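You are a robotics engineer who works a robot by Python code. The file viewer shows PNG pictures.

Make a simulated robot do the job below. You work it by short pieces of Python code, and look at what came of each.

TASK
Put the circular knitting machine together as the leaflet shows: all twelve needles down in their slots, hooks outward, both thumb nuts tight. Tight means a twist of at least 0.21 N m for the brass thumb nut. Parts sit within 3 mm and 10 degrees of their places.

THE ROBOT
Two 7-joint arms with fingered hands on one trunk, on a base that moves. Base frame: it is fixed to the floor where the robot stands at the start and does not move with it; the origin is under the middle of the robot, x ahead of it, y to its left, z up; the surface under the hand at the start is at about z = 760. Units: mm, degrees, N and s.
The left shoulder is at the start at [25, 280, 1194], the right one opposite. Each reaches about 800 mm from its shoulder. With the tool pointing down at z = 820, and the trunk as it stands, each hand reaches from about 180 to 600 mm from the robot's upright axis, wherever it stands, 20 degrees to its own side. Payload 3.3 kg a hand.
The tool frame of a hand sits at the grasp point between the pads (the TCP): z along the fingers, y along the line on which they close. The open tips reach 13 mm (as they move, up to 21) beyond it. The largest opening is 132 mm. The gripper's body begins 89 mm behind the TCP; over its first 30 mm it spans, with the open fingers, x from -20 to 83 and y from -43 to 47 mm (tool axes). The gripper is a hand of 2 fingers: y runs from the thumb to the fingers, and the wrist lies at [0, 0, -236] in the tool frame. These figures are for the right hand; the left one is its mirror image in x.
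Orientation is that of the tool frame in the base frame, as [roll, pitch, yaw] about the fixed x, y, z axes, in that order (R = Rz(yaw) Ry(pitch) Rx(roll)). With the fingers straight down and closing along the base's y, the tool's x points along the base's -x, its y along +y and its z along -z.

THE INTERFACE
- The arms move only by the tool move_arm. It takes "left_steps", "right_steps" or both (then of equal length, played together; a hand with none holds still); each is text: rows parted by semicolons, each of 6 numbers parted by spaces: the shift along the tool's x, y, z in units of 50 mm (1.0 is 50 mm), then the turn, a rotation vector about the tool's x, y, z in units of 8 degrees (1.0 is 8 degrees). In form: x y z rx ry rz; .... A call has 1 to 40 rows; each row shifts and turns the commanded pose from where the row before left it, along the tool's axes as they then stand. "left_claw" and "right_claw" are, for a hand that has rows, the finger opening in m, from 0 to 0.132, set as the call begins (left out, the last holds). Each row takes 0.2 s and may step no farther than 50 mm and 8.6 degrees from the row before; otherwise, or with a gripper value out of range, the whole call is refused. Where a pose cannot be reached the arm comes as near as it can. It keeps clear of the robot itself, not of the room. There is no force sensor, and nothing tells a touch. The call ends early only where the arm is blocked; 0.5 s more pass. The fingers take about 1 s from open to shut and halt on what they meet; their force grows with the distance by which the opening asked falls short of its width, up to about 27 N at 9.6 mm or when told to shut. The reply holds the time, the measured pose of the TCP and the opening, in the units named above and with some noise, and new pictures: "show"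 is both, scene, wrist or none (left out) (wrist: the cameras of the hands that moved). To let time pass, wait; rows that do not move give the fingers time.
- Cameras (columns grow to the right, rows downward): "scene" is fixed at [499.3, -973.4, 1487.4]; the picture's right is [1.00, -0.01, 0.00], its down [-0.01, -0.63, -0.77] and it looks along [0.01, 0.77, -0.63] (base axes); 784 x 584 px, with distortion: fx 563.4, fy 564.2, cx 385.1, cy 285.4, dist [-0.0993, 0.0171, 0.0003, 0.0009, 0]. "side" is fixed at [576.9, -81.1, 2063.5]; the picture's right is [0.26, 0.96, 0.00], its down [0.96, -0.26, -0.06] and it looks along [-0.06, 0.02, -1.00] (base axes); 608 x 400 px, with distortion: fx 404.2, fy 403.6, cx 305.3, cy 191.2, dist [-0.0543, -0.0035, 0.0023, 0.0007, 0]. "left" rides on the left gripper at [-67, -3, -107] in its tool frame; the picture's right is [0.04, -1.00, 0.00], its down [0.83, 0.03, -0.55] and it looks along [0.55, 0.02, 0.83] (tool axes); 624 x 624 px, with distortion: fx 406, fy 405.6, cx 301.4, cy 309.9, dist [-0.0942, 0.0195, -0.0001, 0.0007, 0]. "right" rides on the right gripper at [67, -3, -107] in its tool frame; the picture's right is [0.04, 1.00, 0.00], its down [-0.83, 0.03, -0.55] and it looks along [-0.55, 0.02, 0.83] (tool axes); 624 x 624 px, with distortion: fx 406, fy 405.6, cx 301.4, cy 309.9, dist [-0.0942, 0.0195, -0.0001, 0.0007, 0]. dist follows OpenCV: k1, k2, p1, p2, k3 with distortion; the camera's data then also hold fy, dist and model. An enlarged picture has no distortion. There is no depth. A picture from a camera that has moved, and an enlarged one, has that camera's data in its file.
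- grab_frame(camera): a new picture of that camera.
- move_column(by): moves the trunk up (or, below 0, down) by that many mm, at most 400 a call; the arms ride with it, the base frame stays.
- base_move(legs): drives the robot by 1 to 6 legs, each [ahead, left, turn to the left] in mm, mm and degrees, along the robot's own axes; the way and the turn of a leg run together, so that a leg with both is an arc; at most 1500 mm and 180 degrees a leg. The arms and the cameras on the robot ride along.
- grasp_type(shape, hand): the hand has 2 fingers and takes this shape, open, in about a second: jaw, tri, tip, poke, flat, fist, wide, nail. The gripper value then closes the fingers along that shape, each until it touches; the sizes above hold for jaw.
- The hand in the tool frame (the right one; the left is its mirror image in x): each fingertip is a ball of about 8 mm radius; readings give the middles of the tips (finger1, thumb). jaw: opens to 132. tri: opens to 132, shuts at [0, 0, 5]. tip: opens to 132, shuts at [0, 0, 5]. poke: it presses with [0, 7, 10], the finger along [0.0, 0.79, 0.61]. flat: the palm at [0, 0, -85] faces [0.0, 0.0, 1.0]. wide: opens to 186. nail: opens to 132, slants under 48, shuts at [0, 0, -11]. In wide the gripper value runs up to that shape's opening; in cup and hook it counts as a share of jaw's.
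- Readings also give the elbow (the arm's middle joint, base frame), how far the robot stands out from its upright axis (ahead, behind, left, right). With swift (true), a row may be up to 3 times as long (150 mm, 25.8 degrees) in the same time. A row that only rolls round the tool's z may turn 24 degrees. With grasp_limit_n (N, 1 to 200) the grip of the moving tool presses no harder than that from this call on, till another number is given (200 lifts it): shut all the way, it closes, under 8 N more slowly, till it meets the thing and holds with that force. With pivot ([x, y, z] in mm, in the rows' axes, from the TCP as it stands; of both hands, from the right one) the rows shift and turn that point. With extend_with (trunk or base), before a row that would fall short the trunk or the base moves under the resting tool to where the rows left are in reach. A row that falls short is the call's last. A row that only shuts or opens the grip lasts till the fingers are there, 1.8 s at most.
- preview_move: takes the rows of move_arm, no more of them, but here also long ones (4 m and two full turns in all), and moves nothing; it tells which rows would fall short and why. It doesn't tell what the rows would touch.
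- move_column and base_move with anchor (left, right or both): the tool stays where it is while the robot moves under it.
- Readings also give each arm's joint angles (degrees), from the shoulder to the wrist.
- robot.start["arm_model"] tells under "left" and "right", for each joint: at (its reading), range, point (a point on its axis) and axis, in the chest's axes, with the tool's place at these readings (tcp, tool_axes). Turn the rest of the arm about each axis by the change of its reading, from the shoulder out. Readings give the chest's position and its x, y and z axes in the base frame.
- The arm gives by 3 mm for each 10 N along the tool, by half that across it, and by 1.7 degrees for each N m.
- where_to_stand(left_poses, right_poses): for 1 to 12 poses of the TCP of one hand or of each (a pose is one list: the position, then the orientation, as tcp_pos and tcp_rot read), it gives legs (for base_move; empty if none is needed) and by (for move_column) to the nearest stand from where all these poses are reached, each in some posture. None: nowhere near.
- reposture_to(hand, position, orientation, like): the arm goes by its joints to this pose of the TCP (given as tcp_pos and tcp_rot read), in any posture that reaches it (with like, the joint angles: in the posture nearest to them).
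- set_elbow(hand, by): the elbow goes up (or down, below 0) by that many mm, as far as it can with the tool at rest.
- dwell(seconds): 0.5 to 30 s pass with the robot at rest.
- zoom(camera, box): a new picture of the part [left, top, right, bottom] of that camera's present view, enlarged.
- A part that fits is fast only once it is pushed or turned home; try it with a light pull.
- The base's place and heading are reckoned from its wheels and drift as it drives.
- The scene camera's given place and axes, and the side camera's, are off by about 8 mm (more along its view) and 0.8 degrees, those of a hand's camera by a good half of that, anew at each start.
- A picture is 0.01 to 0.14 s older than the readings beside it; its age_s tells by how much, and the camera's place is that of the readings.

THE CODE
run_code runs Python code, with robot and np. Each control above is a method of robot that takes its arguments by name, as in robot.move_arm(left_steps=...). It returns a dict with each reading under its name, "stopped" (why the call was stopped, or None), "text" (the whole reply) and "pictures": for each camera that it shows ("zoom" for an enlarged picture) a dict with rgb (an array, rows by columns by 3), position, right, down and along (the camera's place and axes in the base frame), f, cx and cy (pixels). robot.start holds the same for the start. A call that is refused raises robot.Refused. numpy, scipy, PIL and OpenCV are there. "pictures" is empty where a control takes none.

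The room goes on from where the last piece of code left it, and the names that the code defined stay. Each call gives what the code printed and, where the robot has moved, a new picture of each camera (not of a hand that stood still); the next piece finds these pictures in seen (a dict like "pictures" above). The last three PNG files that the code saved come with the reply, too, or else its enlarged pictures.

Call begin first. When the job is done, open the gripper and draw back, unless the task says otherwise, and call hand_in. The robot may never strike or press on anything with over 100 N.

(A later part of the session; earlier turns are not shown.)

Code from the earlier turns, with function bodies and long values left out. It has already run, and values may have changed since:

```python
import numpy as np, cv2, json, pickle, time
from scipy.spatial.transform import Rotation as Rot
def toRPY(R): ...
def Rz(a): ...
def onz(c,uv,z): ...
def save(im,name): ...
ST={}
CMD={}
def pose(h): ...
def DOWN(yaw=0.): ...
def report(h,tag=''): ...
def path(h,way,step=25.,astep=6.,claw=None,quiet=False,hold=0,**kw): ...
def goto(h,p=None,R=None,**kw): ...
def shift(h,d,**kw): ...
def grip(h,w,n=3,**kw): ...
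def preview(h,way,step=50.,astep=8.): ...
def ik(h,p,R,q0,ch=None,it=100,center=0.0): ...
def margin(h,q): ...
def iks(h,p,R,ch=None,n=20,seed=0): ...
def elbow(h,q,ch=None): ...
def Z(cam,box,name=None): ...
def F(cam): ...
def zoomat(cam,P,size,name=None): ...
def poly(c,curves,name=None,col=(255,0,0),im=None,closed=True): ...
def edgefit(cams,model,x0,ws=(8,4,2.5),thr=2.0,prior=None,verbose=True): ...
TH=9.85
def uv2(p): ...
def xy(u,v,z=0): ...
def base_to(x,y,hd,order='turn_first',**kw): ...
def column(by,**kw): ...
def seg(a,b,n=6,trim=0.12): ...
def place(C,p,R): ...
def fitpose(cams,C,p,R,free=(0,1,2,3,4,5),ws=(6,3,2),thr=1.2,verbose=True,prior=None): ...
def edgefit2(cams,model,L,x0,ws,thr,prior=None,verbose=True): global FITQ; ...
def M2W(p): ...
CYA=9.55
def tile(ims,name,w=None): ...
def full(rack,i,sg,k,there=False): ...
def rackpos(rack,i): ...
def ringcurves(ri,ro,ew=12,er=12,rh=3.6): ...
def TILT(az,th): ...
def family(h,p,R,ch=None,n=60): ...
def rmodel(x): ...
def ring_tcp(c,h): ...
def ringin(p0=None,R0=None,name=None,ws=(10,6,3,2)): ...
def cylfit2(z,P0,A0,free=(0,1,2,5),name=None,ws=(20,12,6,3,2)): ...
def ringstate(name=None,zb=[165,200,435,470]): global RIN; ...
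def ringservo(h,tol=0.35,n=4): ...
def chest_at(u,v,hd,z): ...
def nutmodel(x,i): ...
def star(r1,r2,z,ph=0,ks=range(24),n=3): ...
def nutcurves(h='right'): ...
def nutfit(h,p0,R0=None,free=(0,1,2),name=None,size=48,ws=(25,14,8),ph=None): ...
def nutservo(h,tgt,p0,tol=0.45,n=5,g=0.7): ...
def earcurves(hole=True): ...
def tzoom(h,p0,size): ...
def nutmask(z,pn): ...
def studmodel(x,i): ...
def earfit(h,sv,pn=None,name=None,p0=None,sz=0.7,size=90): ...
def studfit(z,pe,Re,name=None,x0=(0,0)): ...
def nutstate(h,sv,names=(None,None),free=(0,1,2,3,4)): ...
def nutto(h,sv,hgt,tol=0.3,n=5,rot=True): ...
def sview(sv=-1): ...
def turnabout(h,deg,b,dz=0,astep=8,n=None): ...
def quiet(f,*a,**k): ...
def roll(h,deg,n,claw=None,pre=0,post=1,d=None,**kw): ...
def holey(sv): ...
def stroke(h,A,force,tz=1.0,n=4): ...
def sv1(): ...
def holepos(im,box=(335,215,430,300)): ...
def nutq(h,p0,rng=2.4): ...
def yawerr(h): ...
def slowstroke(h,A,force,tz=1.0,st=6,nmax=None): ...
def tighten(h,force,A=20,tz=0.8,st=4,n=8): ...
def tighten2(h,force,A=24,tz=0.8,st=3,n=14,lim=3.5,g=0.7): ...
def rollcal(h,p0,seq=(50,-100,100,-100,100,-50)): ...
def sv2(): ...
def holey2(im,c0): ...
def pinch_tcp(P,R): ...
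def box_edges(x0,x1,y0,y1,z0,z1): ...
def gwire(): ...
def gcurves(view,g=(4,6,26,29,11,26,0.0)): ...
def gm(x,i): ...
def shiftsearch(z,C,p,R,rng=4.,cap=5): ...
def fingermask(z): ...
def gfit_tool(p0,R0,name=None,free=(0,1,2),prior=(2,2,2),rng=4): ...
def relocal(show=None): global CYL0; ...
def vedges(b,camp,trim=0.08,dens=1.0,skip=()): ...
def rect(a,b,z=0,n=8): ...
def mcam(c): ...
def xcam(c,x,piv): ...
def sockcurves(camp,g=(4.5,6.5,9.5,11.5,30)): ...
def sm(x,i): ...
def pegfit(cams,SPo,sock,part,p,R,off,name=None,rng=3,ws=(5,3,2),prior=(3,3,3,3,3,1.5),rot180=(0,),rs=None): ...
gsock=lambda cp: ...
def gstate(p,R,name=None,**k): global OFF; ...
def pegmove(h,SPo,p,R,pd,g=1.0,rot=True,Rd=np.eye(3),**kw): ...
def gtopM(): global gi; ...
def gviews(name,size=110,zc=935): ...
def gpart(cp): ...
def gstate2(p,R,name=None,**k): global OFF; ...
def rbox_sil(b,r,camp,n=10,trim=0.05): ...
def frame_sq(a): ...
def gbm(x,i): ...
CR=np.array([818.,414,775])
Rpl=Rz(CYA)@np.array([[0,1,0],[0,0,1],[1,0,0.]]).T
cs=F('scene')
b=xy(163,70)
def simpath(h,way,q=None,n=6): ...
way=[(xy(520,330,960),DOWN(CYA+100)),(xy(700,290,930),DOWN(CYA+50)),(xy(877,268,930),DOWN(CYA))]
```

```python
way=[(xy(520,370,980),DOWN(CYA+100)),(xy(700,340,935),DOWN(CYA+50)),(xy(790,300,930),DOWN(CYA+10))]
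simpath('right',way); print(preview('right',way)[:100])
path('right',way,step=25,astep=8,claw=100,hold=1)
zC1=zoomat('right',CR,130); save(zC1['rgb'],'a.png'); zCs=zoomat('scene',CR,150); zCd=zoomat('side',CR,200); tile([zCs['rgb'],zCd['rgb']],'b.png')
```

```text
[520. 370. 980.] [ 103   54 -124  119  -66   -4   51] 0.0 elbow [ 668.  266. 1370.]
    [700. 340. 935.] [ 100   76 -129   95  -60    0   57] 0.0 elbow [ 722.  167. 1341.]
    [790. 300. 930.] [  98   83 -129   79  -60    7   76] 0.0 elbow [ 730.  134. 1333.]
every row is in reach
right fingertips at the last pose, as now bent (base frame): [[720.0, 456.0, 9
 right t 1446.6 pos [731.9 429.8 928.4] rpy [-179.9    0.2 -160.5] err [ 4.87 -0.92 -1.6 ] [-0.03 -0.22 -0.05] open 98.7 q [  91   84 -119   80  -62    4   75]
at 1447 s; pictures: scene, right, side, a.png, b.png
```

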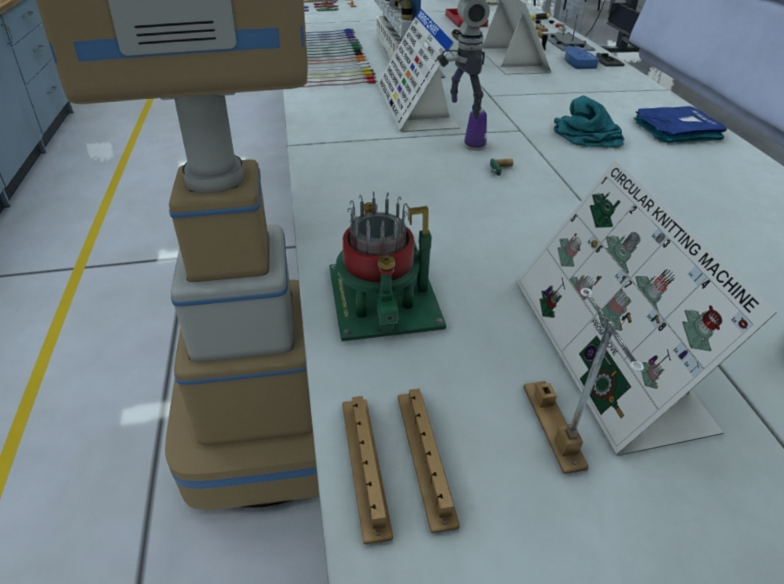

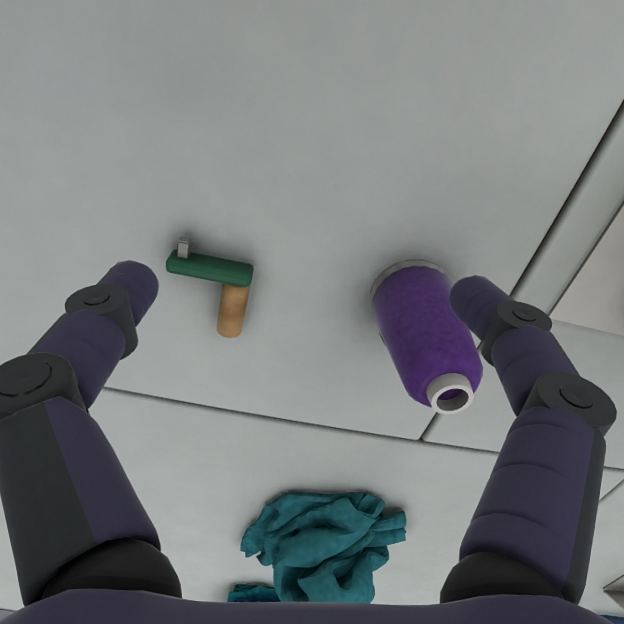

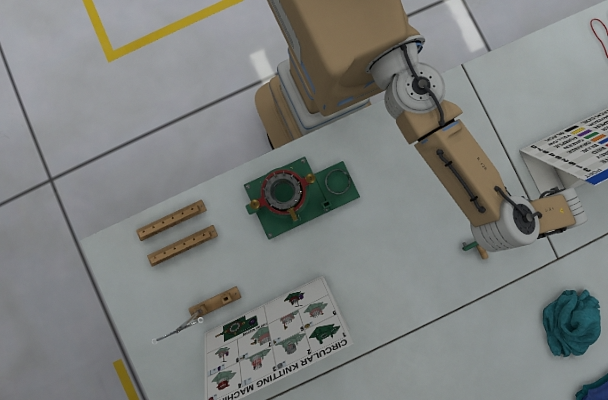

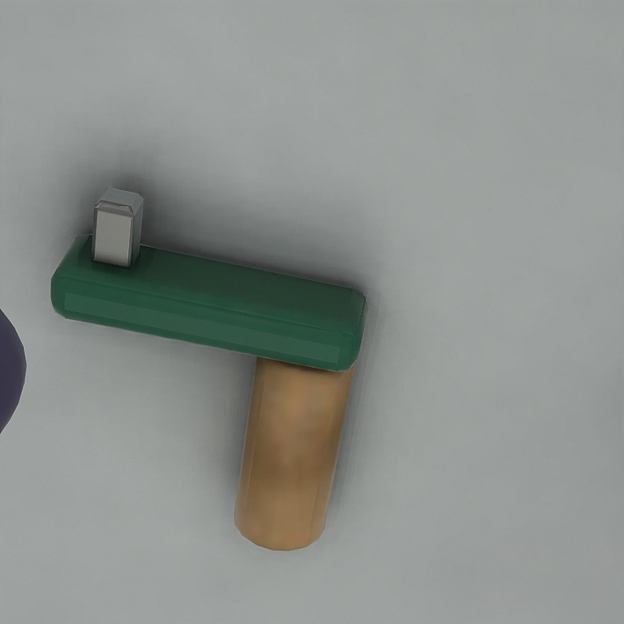

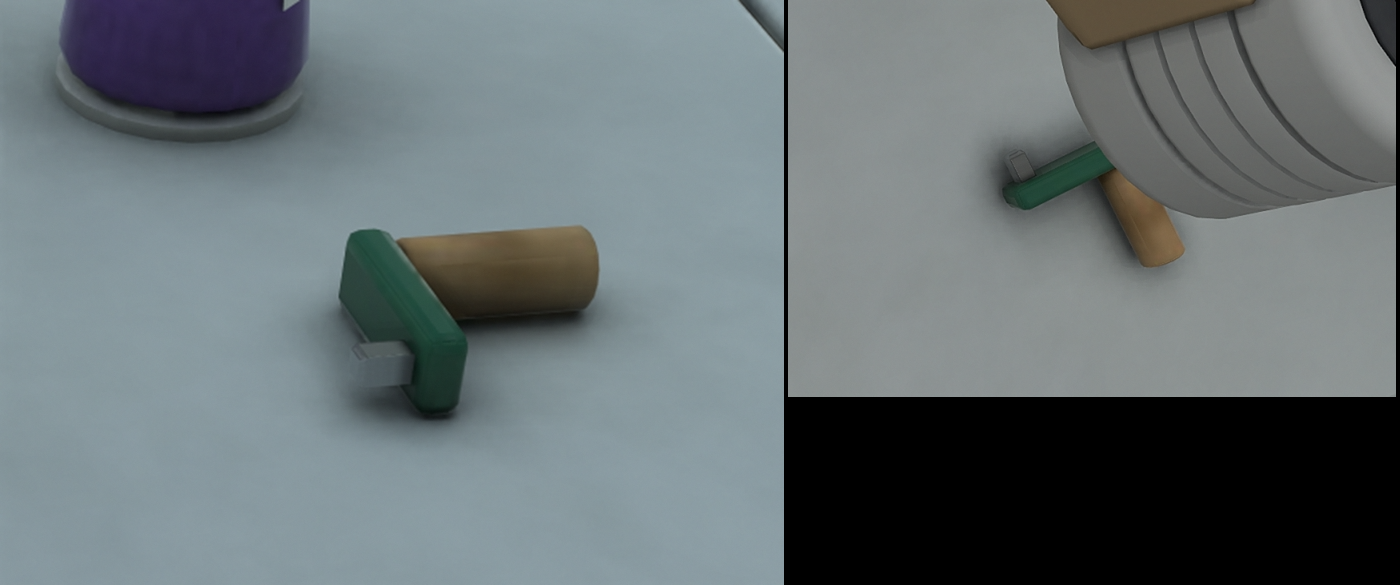

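```python
c=F('right'); zK1=Z('right',[330,240,520,430]); PK=onz(c,(410,300),762); print('cone',uv2(PK))
H=onz(zC1,(296,420),772); print('handle',uv2(H))
goto('right',H*[1,1,0]+[0,0,945],DOWN(CYA),step=25,claw=50,hold=1)
column(-105); report('right')
zC2=zoomat('right',CR,110); zK2=F('right'); save(zC2['rgb'],'a.png'); save(zK1['rgb'],'b.png')
```

```text
cone [880.34 406.22 762.  ]
handle [905.55 266.63 772.  ]
 right t 1448.3 pos [850.1 418.7 945.1] rpy [ 179.8    0.1 -170.5] err [3.52 1.08 0.1 ] [ 0.21 -0.07 -0.05] open 48.1 q [  82   74 -124   36  -60   31   59] 
chest [148.4, 106.0, 1237.0] None
 right t 1450.1 pos [850.3 417.  842.3] rpy [ 179.8    0.2 -170.6] err [0. 0. 0.] [0. 0. 0.] open 50.6 q [  71   70 -100   21  -72   25   44]
at 1450 s; pictures: scene, right, left, side, a.png, b.png
```

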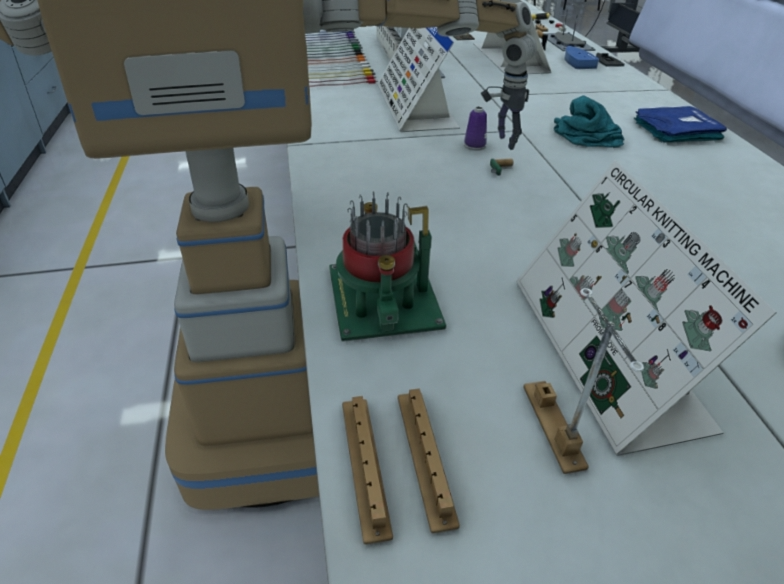

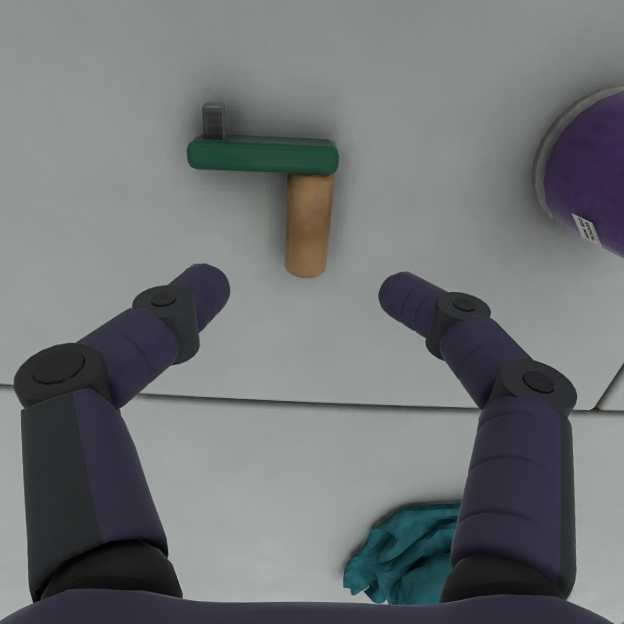

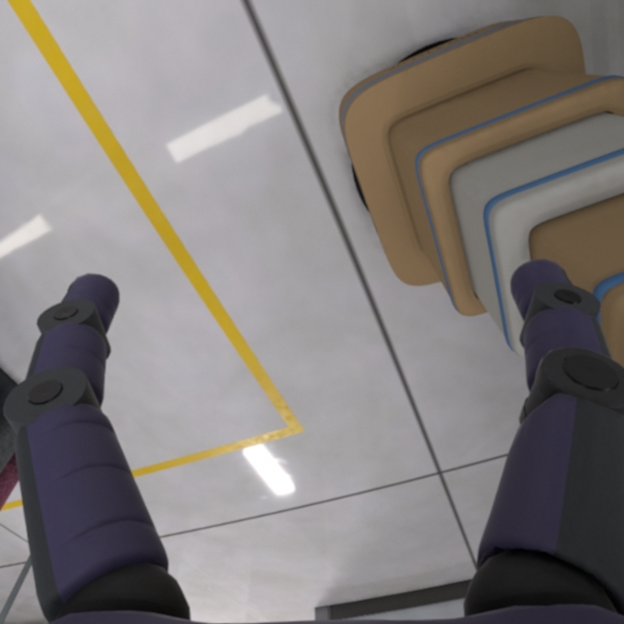

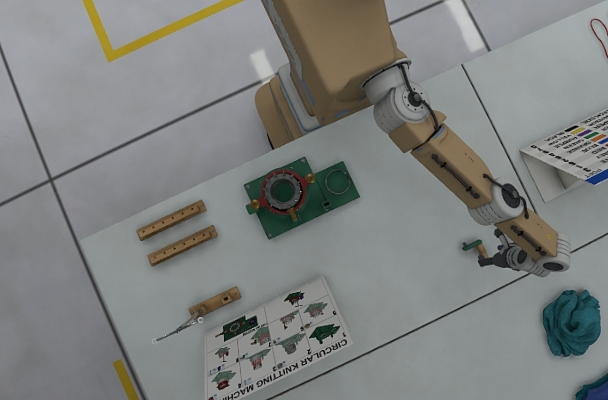

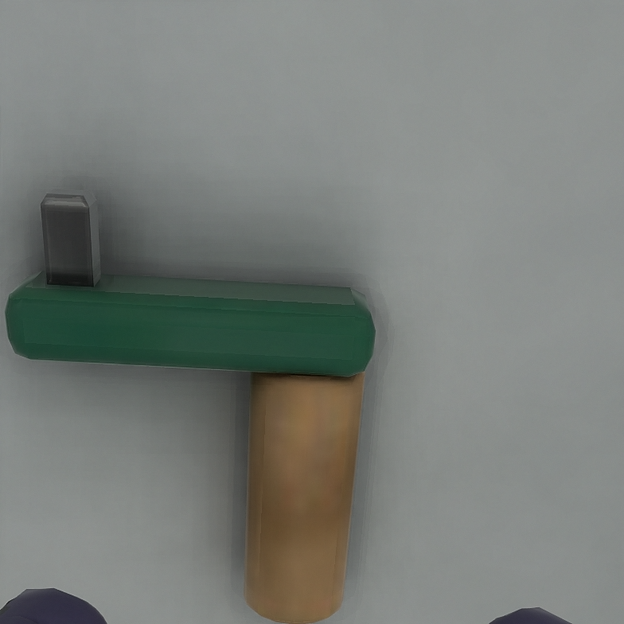

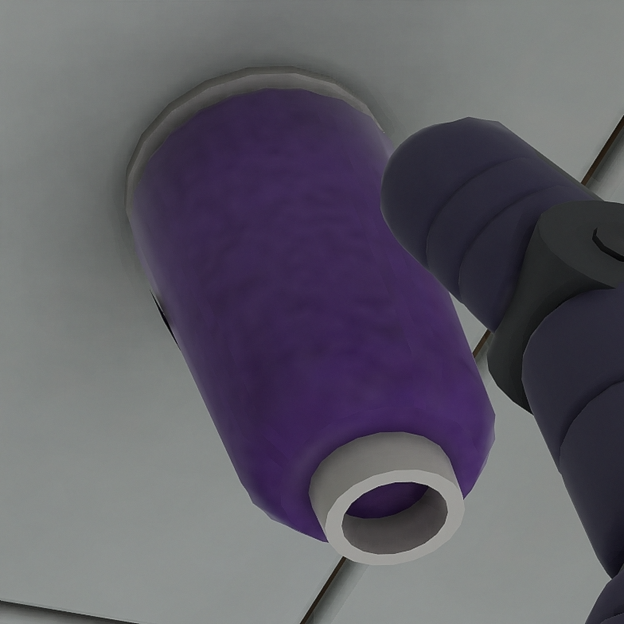

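```python
src='''
def crank_curves(camp,g,parts='pah'):
    ph,Lp,t,w,z0,z1,r,zh,rh,Lh=g; C=[]
    if 'a' in parts: C+=rbox_sil((-t,0,-w,w,-z0,z1),r,camp,n=14)
    if 'p' in parts: C+=rbox_sil((-0.6,Lp,-ph,ph,-ph,ph),0.6,camp,n=10,trim=0.17)
    if 'h' in parts:
        v=np.array([camp[1],camp[2]-zh]); D=np.linalg.norm(v); v=v/D
        for sg in (1,-1):
            n=v*rh/D+sg*np.array([-v[1],v[0]])*np.sqrt(1-(rh/D)**2); C.append(seg([-t-6,n[0]*rh,zh+n[1]*rh],[-t-Lh+3,n[0]*rh,zh+n[1]*rh],16,0))
        a=np.arctan2(v[1],v[0])+np.radians(np.linspace(-55,55,12))+(0 if camp[0]>-t-Lh else np.pi)
        C.append(np.stack([0*a-t-Lh,(rh-0.5)*np.cos(a),zh+(rh-0.5)*np.sin(a)],1))
    return C
'''
open('lib29.py','w').write(src); exec(src)
Rc0=Rz(CYA)@np.array([[-1,0,0],[0,0,1],[0,1,0.]]).T
zC2=zoomat('right',H+Rz(CYA)@[-15,-15,0],110)
P1=onz(zC1,(112,264),773.); P2=onz(F('right'),(214,139),773.); print(P1,P2)
g0=np.array([4,14,11,10,9,51,3,42,9.5,42.]); cams=[zC1,zC2]; p0=(P1+P2)/2-[0,0,4]; 
PP=[P1-[0,0,4],P2-[0,0,4]]
tile([poly(c,place(crank_curves(Rc0.T@(c['position']-PP[i]),g0),PP[i],Rc0),closed=False) for i,c in enumerate(cams)],'a.png')
```

```text
[823.55 371.36 773.  ] [820.43 372.34 773.  ]
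at 1450 s; pictures: a.png
```

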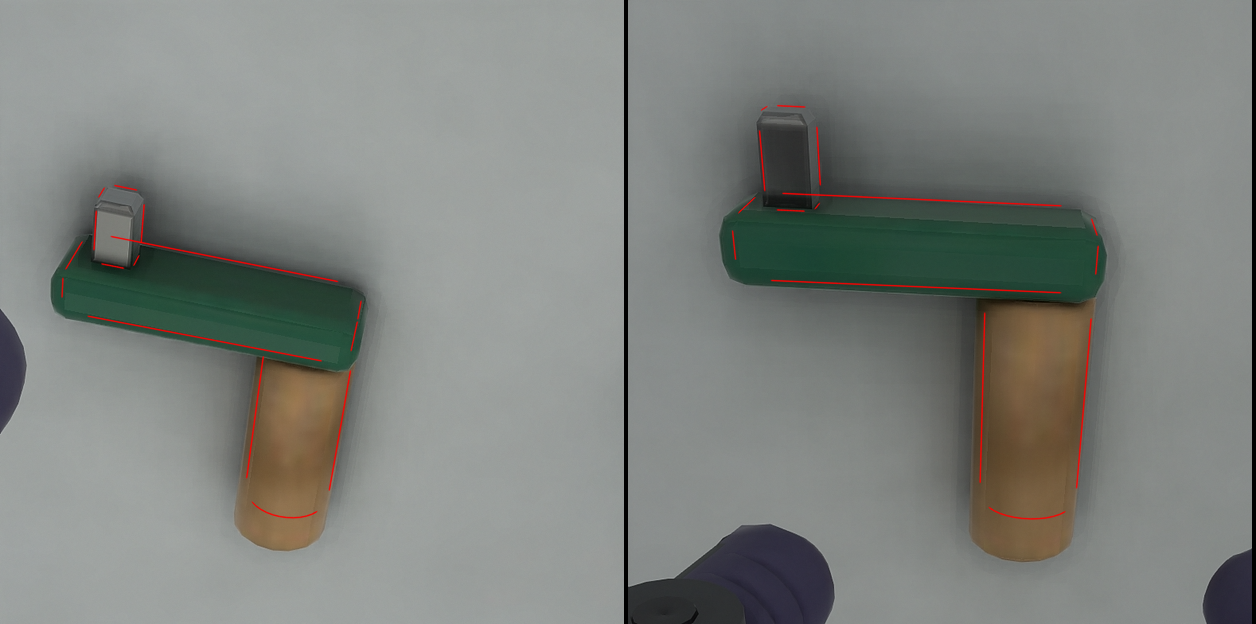

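```python
g0=np.array([4,14,12,10,10.5,52,3,42,10,49.]); 
base=[(Rc0.T@(c['position']-PP[i])) for i,c in enumerate(cams)]
NC=[len(crank_curves(b,g0)) for b in base]
def cm(x,i):
    R=Rot.from_rotvec(x[16:19],degrees=True).as_matrix()@Rc0
    return place(crank_curves(base[i],x[:10]),PP[i]+x[10+3*i:13+3*i],R)
x0=np.r_[g0,np.zeros(9)]
x=edgefit(cams,cm,x0,ws=(12,7,4,2.5),thr=1.2,prior=[.5,2,2,1,2,2,.7,2,1,4, 1,1,.5,1,1,.5,.3,.5,2])
tile([poly(c,cm(x,i),closed=False) for i,c in enumerate(cams)],'a.png')
```

```text
fit [ 3.24 13.49 12.14 12.19 10.38 53.49  5.04 42.59 10.3  49.16 -0.04 -0.77  0.14  0.15 -0.86 -0.64  0.09 -1.03 -0.59] n 368 med 0.34
at 1450 s; pictures: a.png
```

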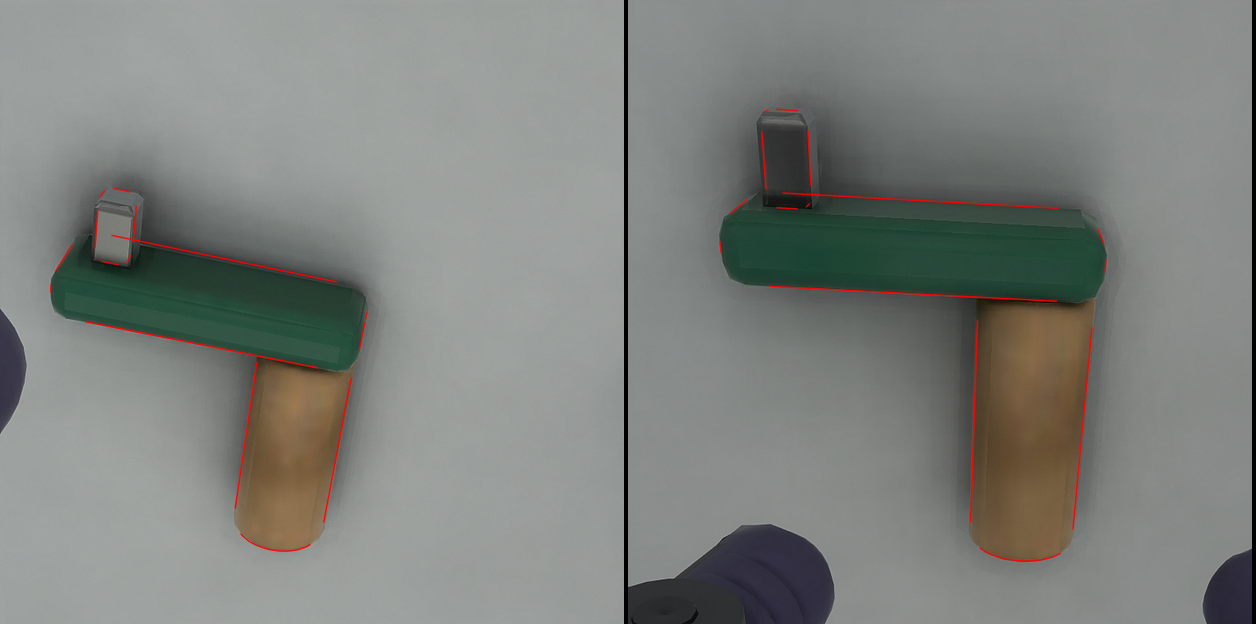

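```python
CG=np.array([3.95,13.5,12,11.3,10.2,52.7,4.3,42,10.1,48.4])
CP=PP[1]+x[13:16]; CRr=Rot.from_rotvec([0,0,x[18]],degrees=True).as_matrix()@Rc0
Rct=np.array([[1,0,0],[0,0,-1],[0,1,0.]]).T   # crank axes in the tool frame
CPIN=np.array([-28.,0,42])
Rt_=CRr@Rct.T; Pt_=CP+CRr@CPIN; print(Pt_,toRPY(Rt_))
src='''
def cfit_tool(p0,R0,name=None,free=(0,1,2),prior=(2,2,2),rng=4,parts='pah',size=125,ws=(6,4,2.5)):
    z,pt,Rt=tzoom('right',p0+R0@[-15,0,22],size); z['mask']=fingermask(z); C=crank_curves(R0.T@(z['position']-p0),CG,parts)
    p=shiftsearch(z,C,p0,R0,rng); p,R=fitpose([z],C,p,R0,free=free,ws=ws,thr=1.2,prior=list(prior),verbose=False)
    if name: save(poly(z,place(C,p,R),closed=False),name)
    print('  crank in tool',p,'pinch point',p+R@CPIN,'turn',Rot.from_matrix(R@Rct.T).as_rotvec(degrees=True),np.round(FITQ,2)); return p,R,z
'''
open('lib30.py','w').write(src); exec(src)
goto('right',Pt_*[1,1,0]+[0,0,850],Rt_,claw=38,hold=1)
column(-50); report('right')
pt,Rt=pose('right'); ci,cR,z=cfit_tool(Rt.T@(CP+[0,0,1.5]-pt),Rt.T@CRr,'a.png',rng=7)
```

```text
[841.69 417.33 768.36] [-180.      0.   -171.04]
 right t 1451.0 pos [839.8 417.6 847.6] rpy [-179.9   -0.1 -170.8] err [-1.89  0.27 -2.4 ] [-0.11  0.08  0.24] open 34.7 q [ 70  75 -91  30 -74  16  46] 
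chest [150.0, 108.1, 1188.2] None
 right t 1452.2 pos [841.1 417.5 799.1] rpy [ 180.    -0.2 -170.8] err [0. 0. 0.] [0. 0. 0.] open 38.4 q [ 65  72 -78  20 -78   9  37] 
  crank in tool [ 27.66 -42.83  28.51] pinch point [-0.51 -0.95 28.41] turn [-0.   -0.2   0.24] [165.   188.     0.67]
at 1452 s; pictures: scene, right, left, side, a.png
```

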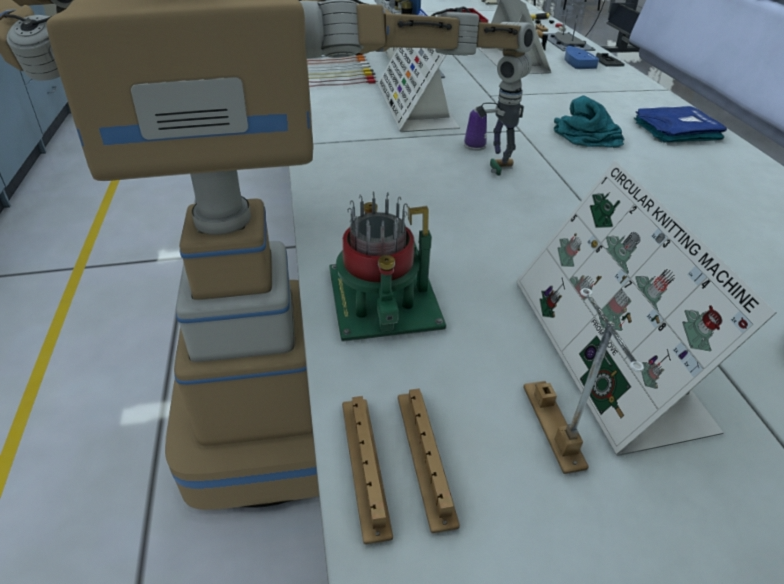

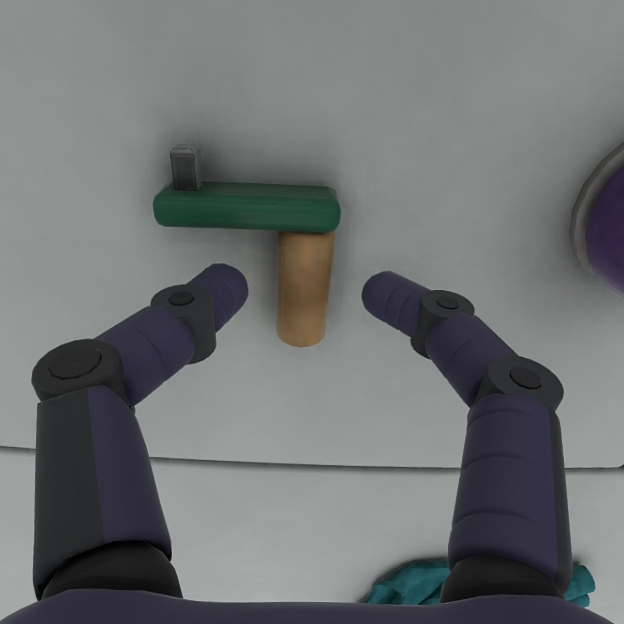

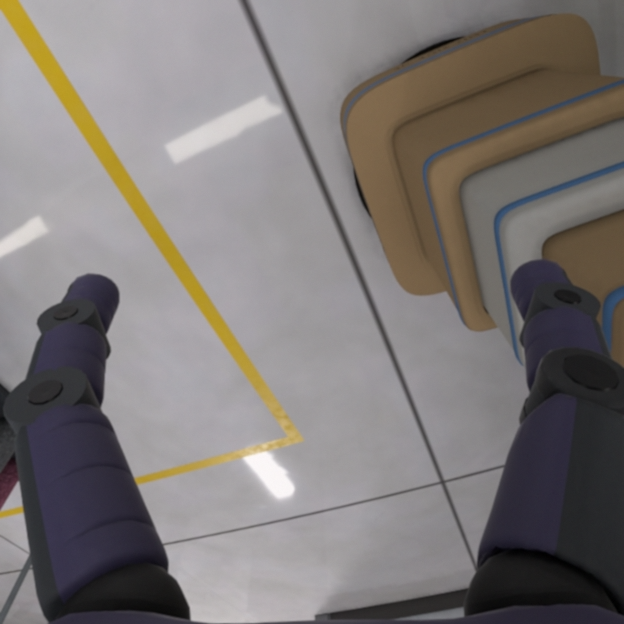

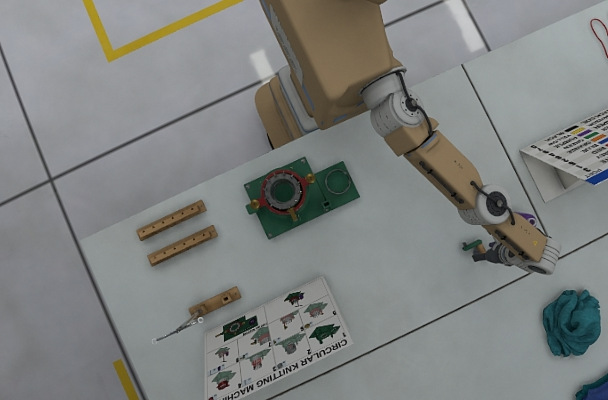

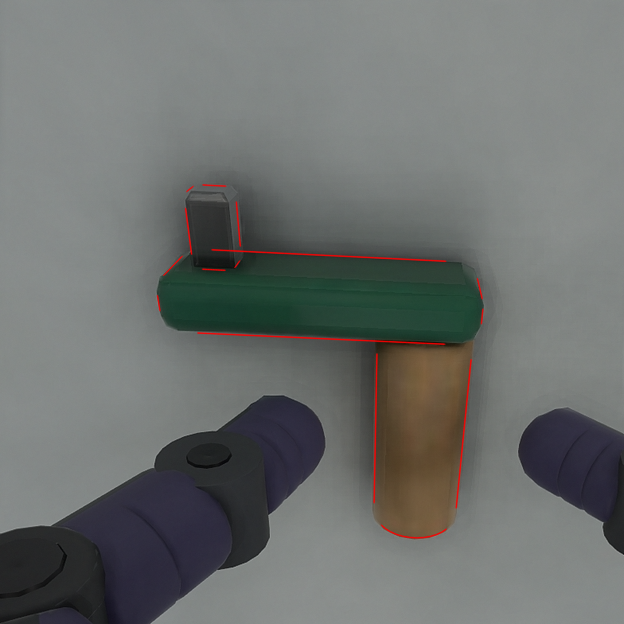

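```python
tgt=np.array([0,0,5.3]); e=ci+cR@CPIN-tgt
print(preview('right',[(CMD['right'][0]+CMD['right'][1]@e,None)])[:200])
for i in range(4):
    e=ci+cR@CPIN-tgt
    if np.abs(e).max()<0.7: break
    d=e*(1 if i==0 else 0.7); shift('right',CMD['right'][1]@d,step=5,hold=1)
    ci,cR,z=cfit_tool(ci-d,cR,'a.png',rng=3)
save(zoomat('scene',Pt_,130)['rgb'],'b.png')
```

```text
every row is in reach
right fingertips at the last pose, as now bent (base frame): [[836.0, 443.0, 771.0], [845.0, 389.0, 771.0]]
 right t 1454.1 pos [841.2 417.2 776.7] rpy [-179.9   -0.2 -170.8] err [-0.48  0.57  0.71] [-0.1  -0.02  0.  ] open 38.4 q [ 64  70 -86  19 -73  18  40] 
  crank in tool [ 27.44 -42.28   6.38] pinch point [-0.74 -0.4   6.28] turn [-0.   -0.2   0.24] [167.   188.     0.57]
 right t 1454.6 pos [840.  416.3 775.3] rpy [-179.9   -0.2 -170.8] err [-2.23 -0.14  0.  ] [-0.1  -0.02  0.  ] open 38.4 q [ 63  71 -85  22 -73  17  42] 
  crank in tool [ 26.65 -42.01   5.24] pinch point [-1.53 -0.13  5.14] turn [-0.   -0.2   0.24] [168.   188.     0.54]
 right t 1455.1 pos [841.7 415.7 775.2] rpy [-179.9   -0.2 -170.8] err [-1.6  -0.82 -0.21] [-0.1  -0.02  0.  ] open 38.4 q [ 64  71 -88  21 -72  19  42] 
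  crank in tool [ 27.83 -40.96   5.43] pinch point [-0.35  0.92  5.33] turn [-0.   -0.2   0.24] [165.   188.     0.62]
 right t 1455.6 pos [841.8 416.1 775.3] rpy [-179.9   -0.2 -170.8] err [-1.64 -1.1  -0.09] [-0.1  -0.02  0.  ] open 38.4 q [ 64  71 -88  21 -72  19  42] 
  crank in tool [ 28.11 -41.23   5.47] pinch point [-0.07  0.66  5.37] turn [-0.   -0.2   0.24] [172.   188.     0.62]
at 1456 s; pictures: scene, right, side, a.png, b.png
```

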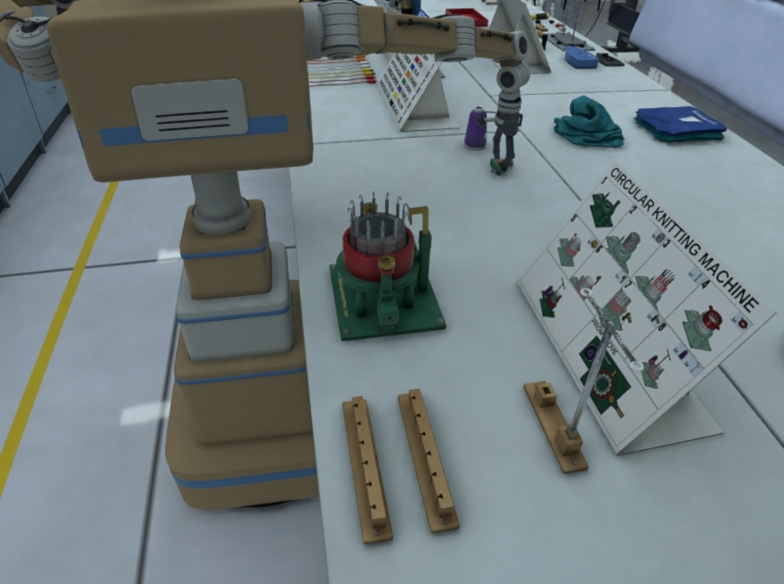

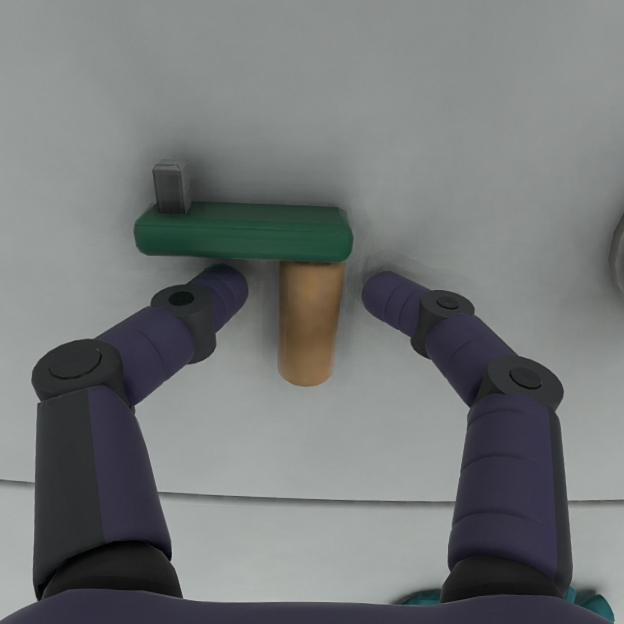

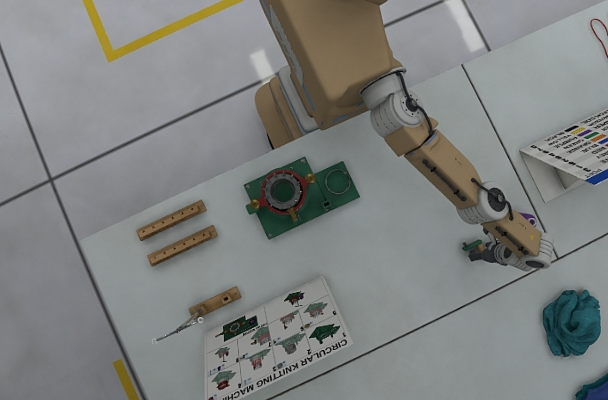

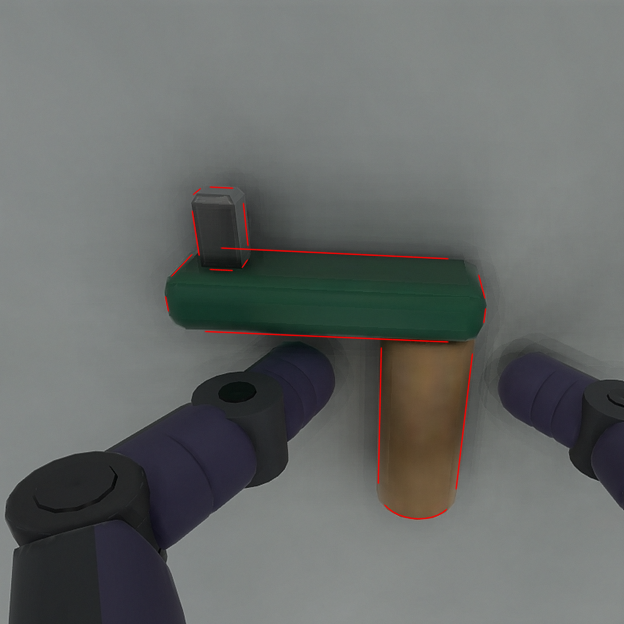

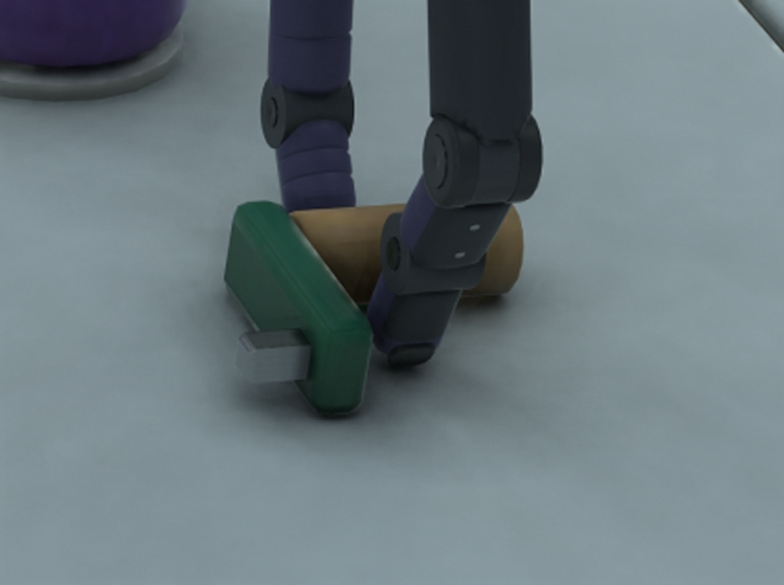

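```python
shift('right',CMD['right'][1]@[3,0.3,0],hold=1,quiet=True); ci=ci-[3,0.3,0]
grip('right',25,n=4,quiet=True); grip('right',0,n=6,grasp_limit_n=20); print(ST['right_fingertips'])
F6=dict(free=(0,1,2,3,4,5),prior=(2,2,2,3,3,3))
ci,cR,z=cfit_tool(ci,cR,None,rng=3,**F6)
shift('right',[0,0,15],step=3,hold=1); ci,cR,z=cfit_tool(ci,cR,'a.png',rng=3,**F6)
save(zoomat('scene',Pt_,130)['rgb'],'b.png')
```

```text
right t 1459.6 pos [840.4 415.6 774.6] rpy [-179.9   -0.2 -170.8] err [-0.03 -1.41 -0.8 ] [-0.1  -0.02  0.  ] open 19.4 q [ 62  72 -85  25 -72  17  44] 
[[0.0, 15.7, 3.9], [-0.3, -15.9, 3.6]]
  crank in tool [ 25.9  -42.68   5.59] pinch point [-2.53 -1.    4.03] turn [-1.34 -1.17  0.61] [163.  188.    0.5]
 right t 1460.9 pos [839.  415.7 790.7] rpy [-180.    -0.3 -170.7] err [-1.43 -1.31  0.3 ] [-0.02  0.1   0.1 ] open 19.1 q [ 66  76 -85  32 -74  14  46] 
  crank in tool [ 25.92 -42.71   6.04] pinch point [-2.5  -1.04  4.17] turn [-1.   -2.31  0.63] [173.   188.     0.48]
at 1461 s; pictures: scene, right, side, a.png, b.png
```

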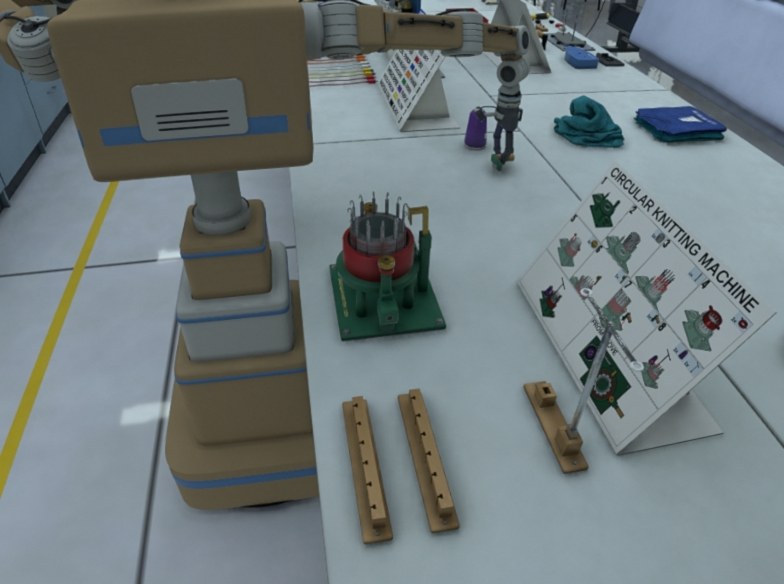

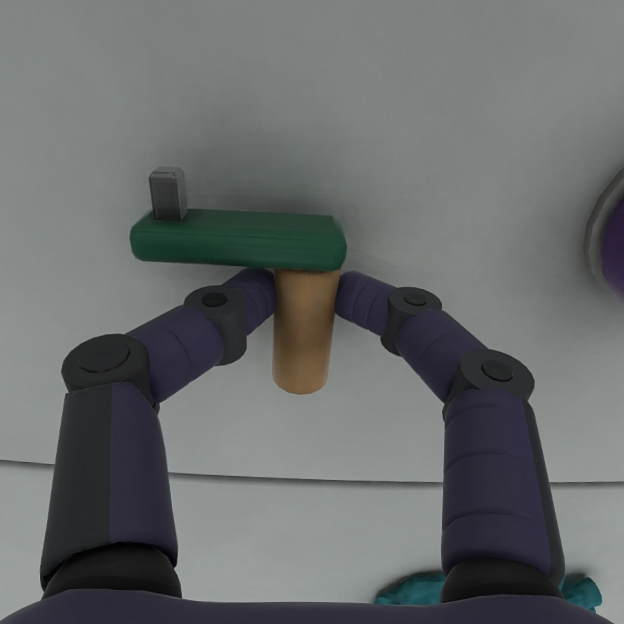

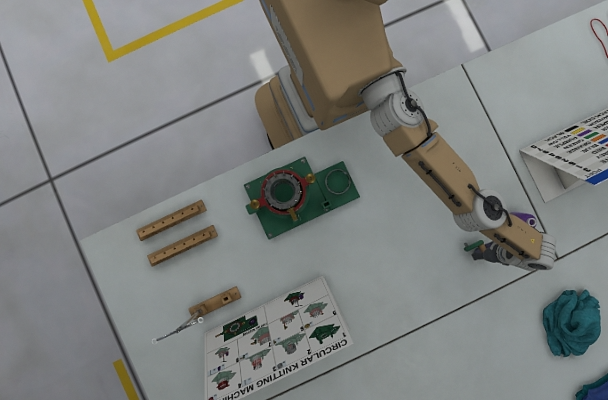

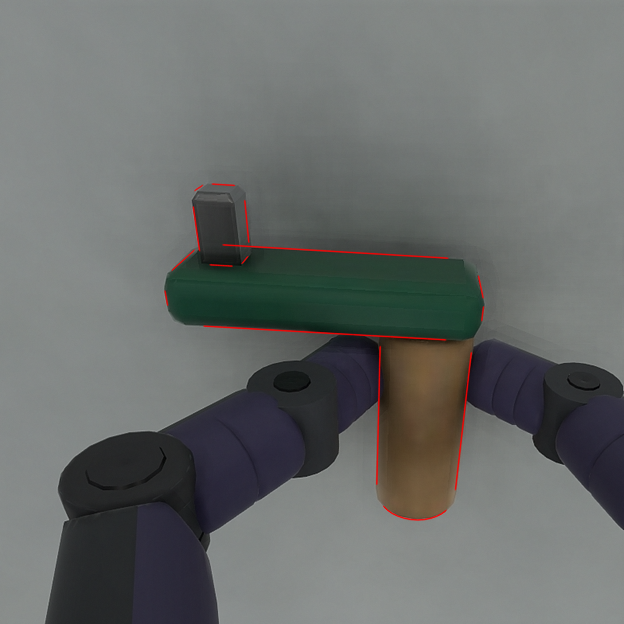

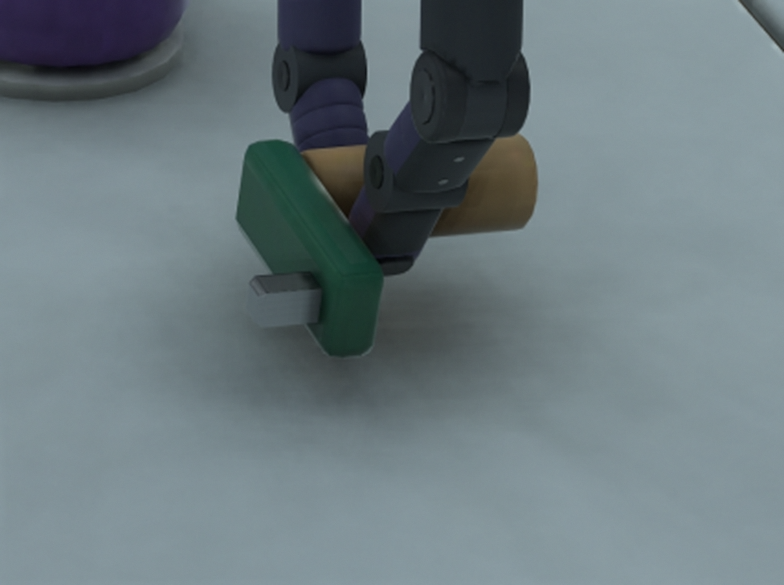

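```python
import inspect
column(160); report('right')
print(ci, Rot.from_matrix(cR@Rct.T).as_rotvec(degrees=True), F6)
out=cfit_tool(ci,cR,'c.png',rng=3,**F6); print(out)
```

```text
chest [149.5, 104.2, 1346.6] None
 right t 1463.5 pos [839.6 417.  949.8] rpy [ 179.9   -0.2 -170.8] err [0. 0. 0.] [0. 0. 0.] open 19.1 q [ 65  71 -83  20 -76  13  39] 
[ 25.92 -42.71   6.04] [-1.   -2.31  0.63] {'free': (0, 1, 2, 3, 4, 5), 'prior': (2, 2, 2, 3, 3, 3)}
  crank in tool [ 26.09 -42.63   6.35] pinch point [-2.46 -1.07  4.07] turn [-1.58 -2.27  0.82] [174.   188.     0.41]
(array([ 26.09, -42.63,   6.35]), array([[ 1.  ,  0.04, -0.01],
       [ 0.01, -0.03,  1.  ],
       [ 0.04, -1.  , -0.03]]), {'position': array([  70.64,   -5.53, -109.44]), 'right': array([ 0.04,  1.  , -0.  ]), 'down': array([-0.83,  0.04, -0.56]), 'along': array([-0.56,  0.03,  0.83]), 'f': 588.0, 'cx': 419.1, 'cy': 397.1, 'age_s': 0.095, 'rgb': array([[[134, 137, 136],
        [136, 139, 137],
        [137, 140, 137],
        ...,
        [130, 134, 133],
        [130, 134, 133],
        [131, 136, 134]],

       [[134, 138, 137],
        [134, 138, 137],
        [135, 139, 137],
        ...,
        [129, 133, 132],
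        [131, 134, 134],
        [131, 135, 134]],

       [[135, 140, 139],
        [135, 140, 139],
        [134, 138, 137],
        ...,
        [131, 135, 134],
        [130, 134, 132],
        [130, 134, 133]],

       ...,

       [[135, 140, 137],
        [136, 141, 138],
        [134, 138, 136],
        ...,
        [ 28,  68,  71],
        [ 28,  69,  72],
        [ 29,  69,  73]],

       [[137, 140, 138],
        [137, 140, 138],
        [137, 140, 138],
        ...,
        [ 30,  70,  74],
        [ 31,  71,  75],
        [ 29,  70,  74]],

       [[136, 139, 137],
        [137, 139, 137],
        [136, 139, 137],
        ...,
        [ 33,  72,  76],
        [ 31,  71,  76],
        [ 31,  72,  77]]], shape=(624, 624, 3), dtype=uint8), 'mask': array([[255, 255, 255, ..., 255, 255, 255],
       [255, 255, 255, ..., 255, 255, 255],
       [255, 255, 255, ..., 255, 255, 255],
       ...,
       [255, 255, 255, ..., 255, 255, 255],
       [255, 255, 255, ..., 255, 255, 255],
       [255, 255, 255, ..., 255, 255, 255]], shape=(624, 624), dtype=uint8)})
at 1463 s; pictures: scene, right, left, side, c.png
```

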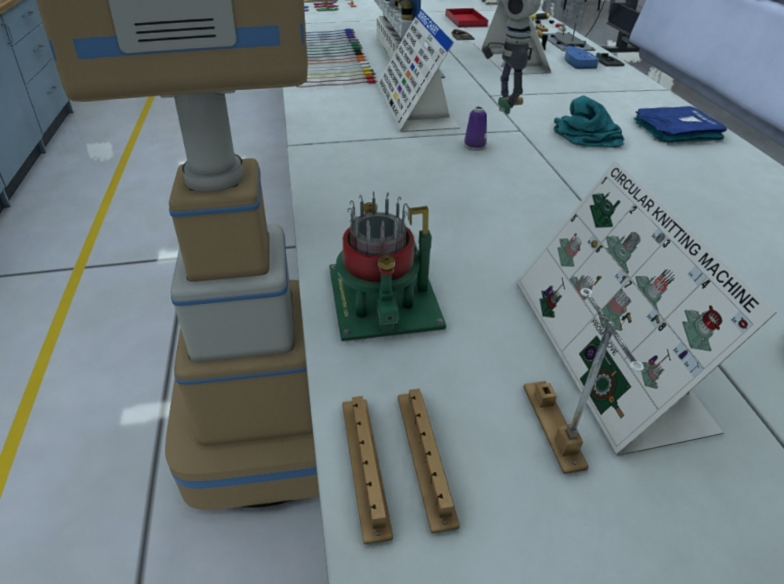

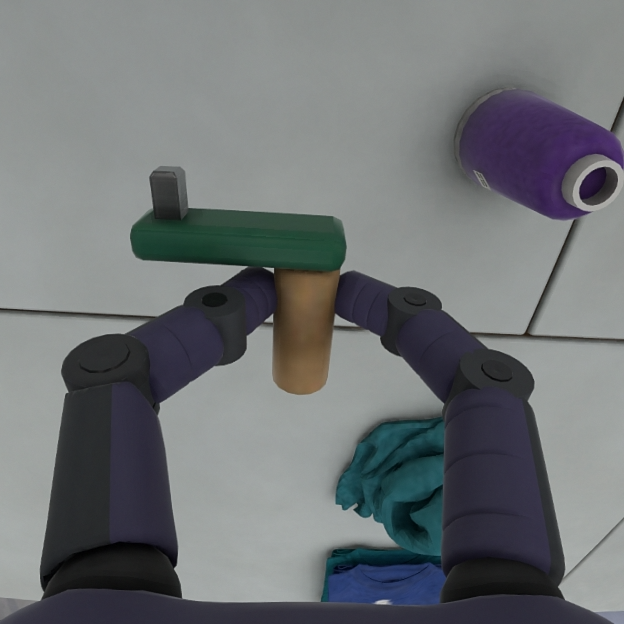

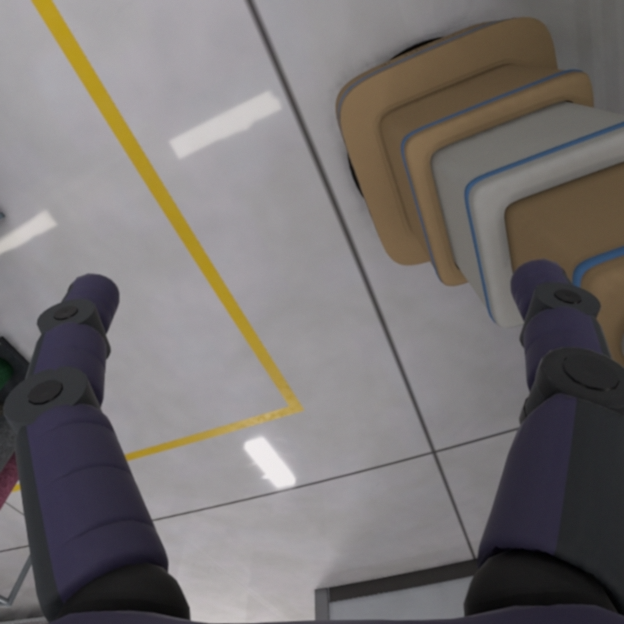

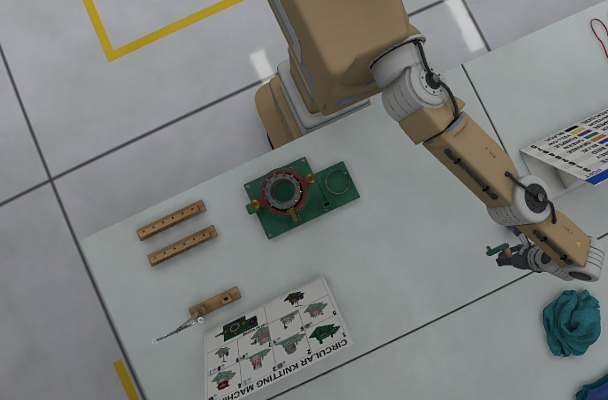

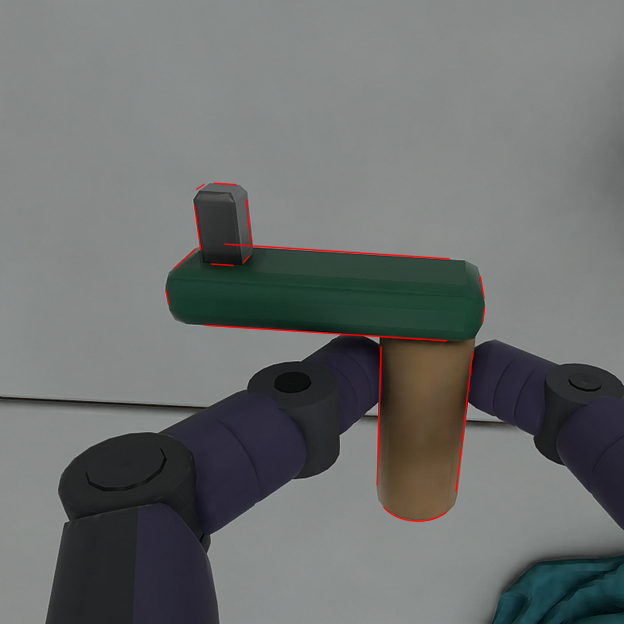

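```python
ci,cR=out[0],out[1]
column(100)
b=xy(40,70); base_to(b[0],b[1],ST['robot x, y, heading'][2],order='move_first')
report('right'); print(uv2(pose('right')[0]))
p0=pose('right')[0]
way=[(xy(660,300,1060),DOWN(CYA+10)),(xy(570,340,1060),DOWN(CYA+50)),(xy(400,370,1080),DOWN(CYA+100))]
simpath('right',way)
```

```text
chest [150.9, 103.3, 1435.1] the arm was blocked (the scanner: something stands in the trunk's way); the commanded pose is now the measured one
base [20.7, 72.7, 97.8] None [385.0, 307.0, 542.0, 779.0]
 right t 1468.2 pos [ 714.   391.8 1042.3] rpy [ 180.    -0.3 -170.7] err [0. 0. 0.] [0. 0. 0.] open 19.0 q [ 65  71 -83  20 -76  13  39] 
[ 770.5   263.88 1042.3 ]
    [ 660.  300. 1060.] [ 39  85 -52  80 -77  -2  72] 0.0 elbow [ 606.  113. 1413.]
    [ 570.  340. 1060.] [ 46  77 -54  95 -84  -9  52] 0.0 elbow [ 598.  145. 1391.]
    [ 400.  370. 1080.] [ 81  58 -92 116 -84  -8  46] 0.0 elbow [ 555.  247. 1411.]
at 1468 s; pictures: scene, right, left, side
```

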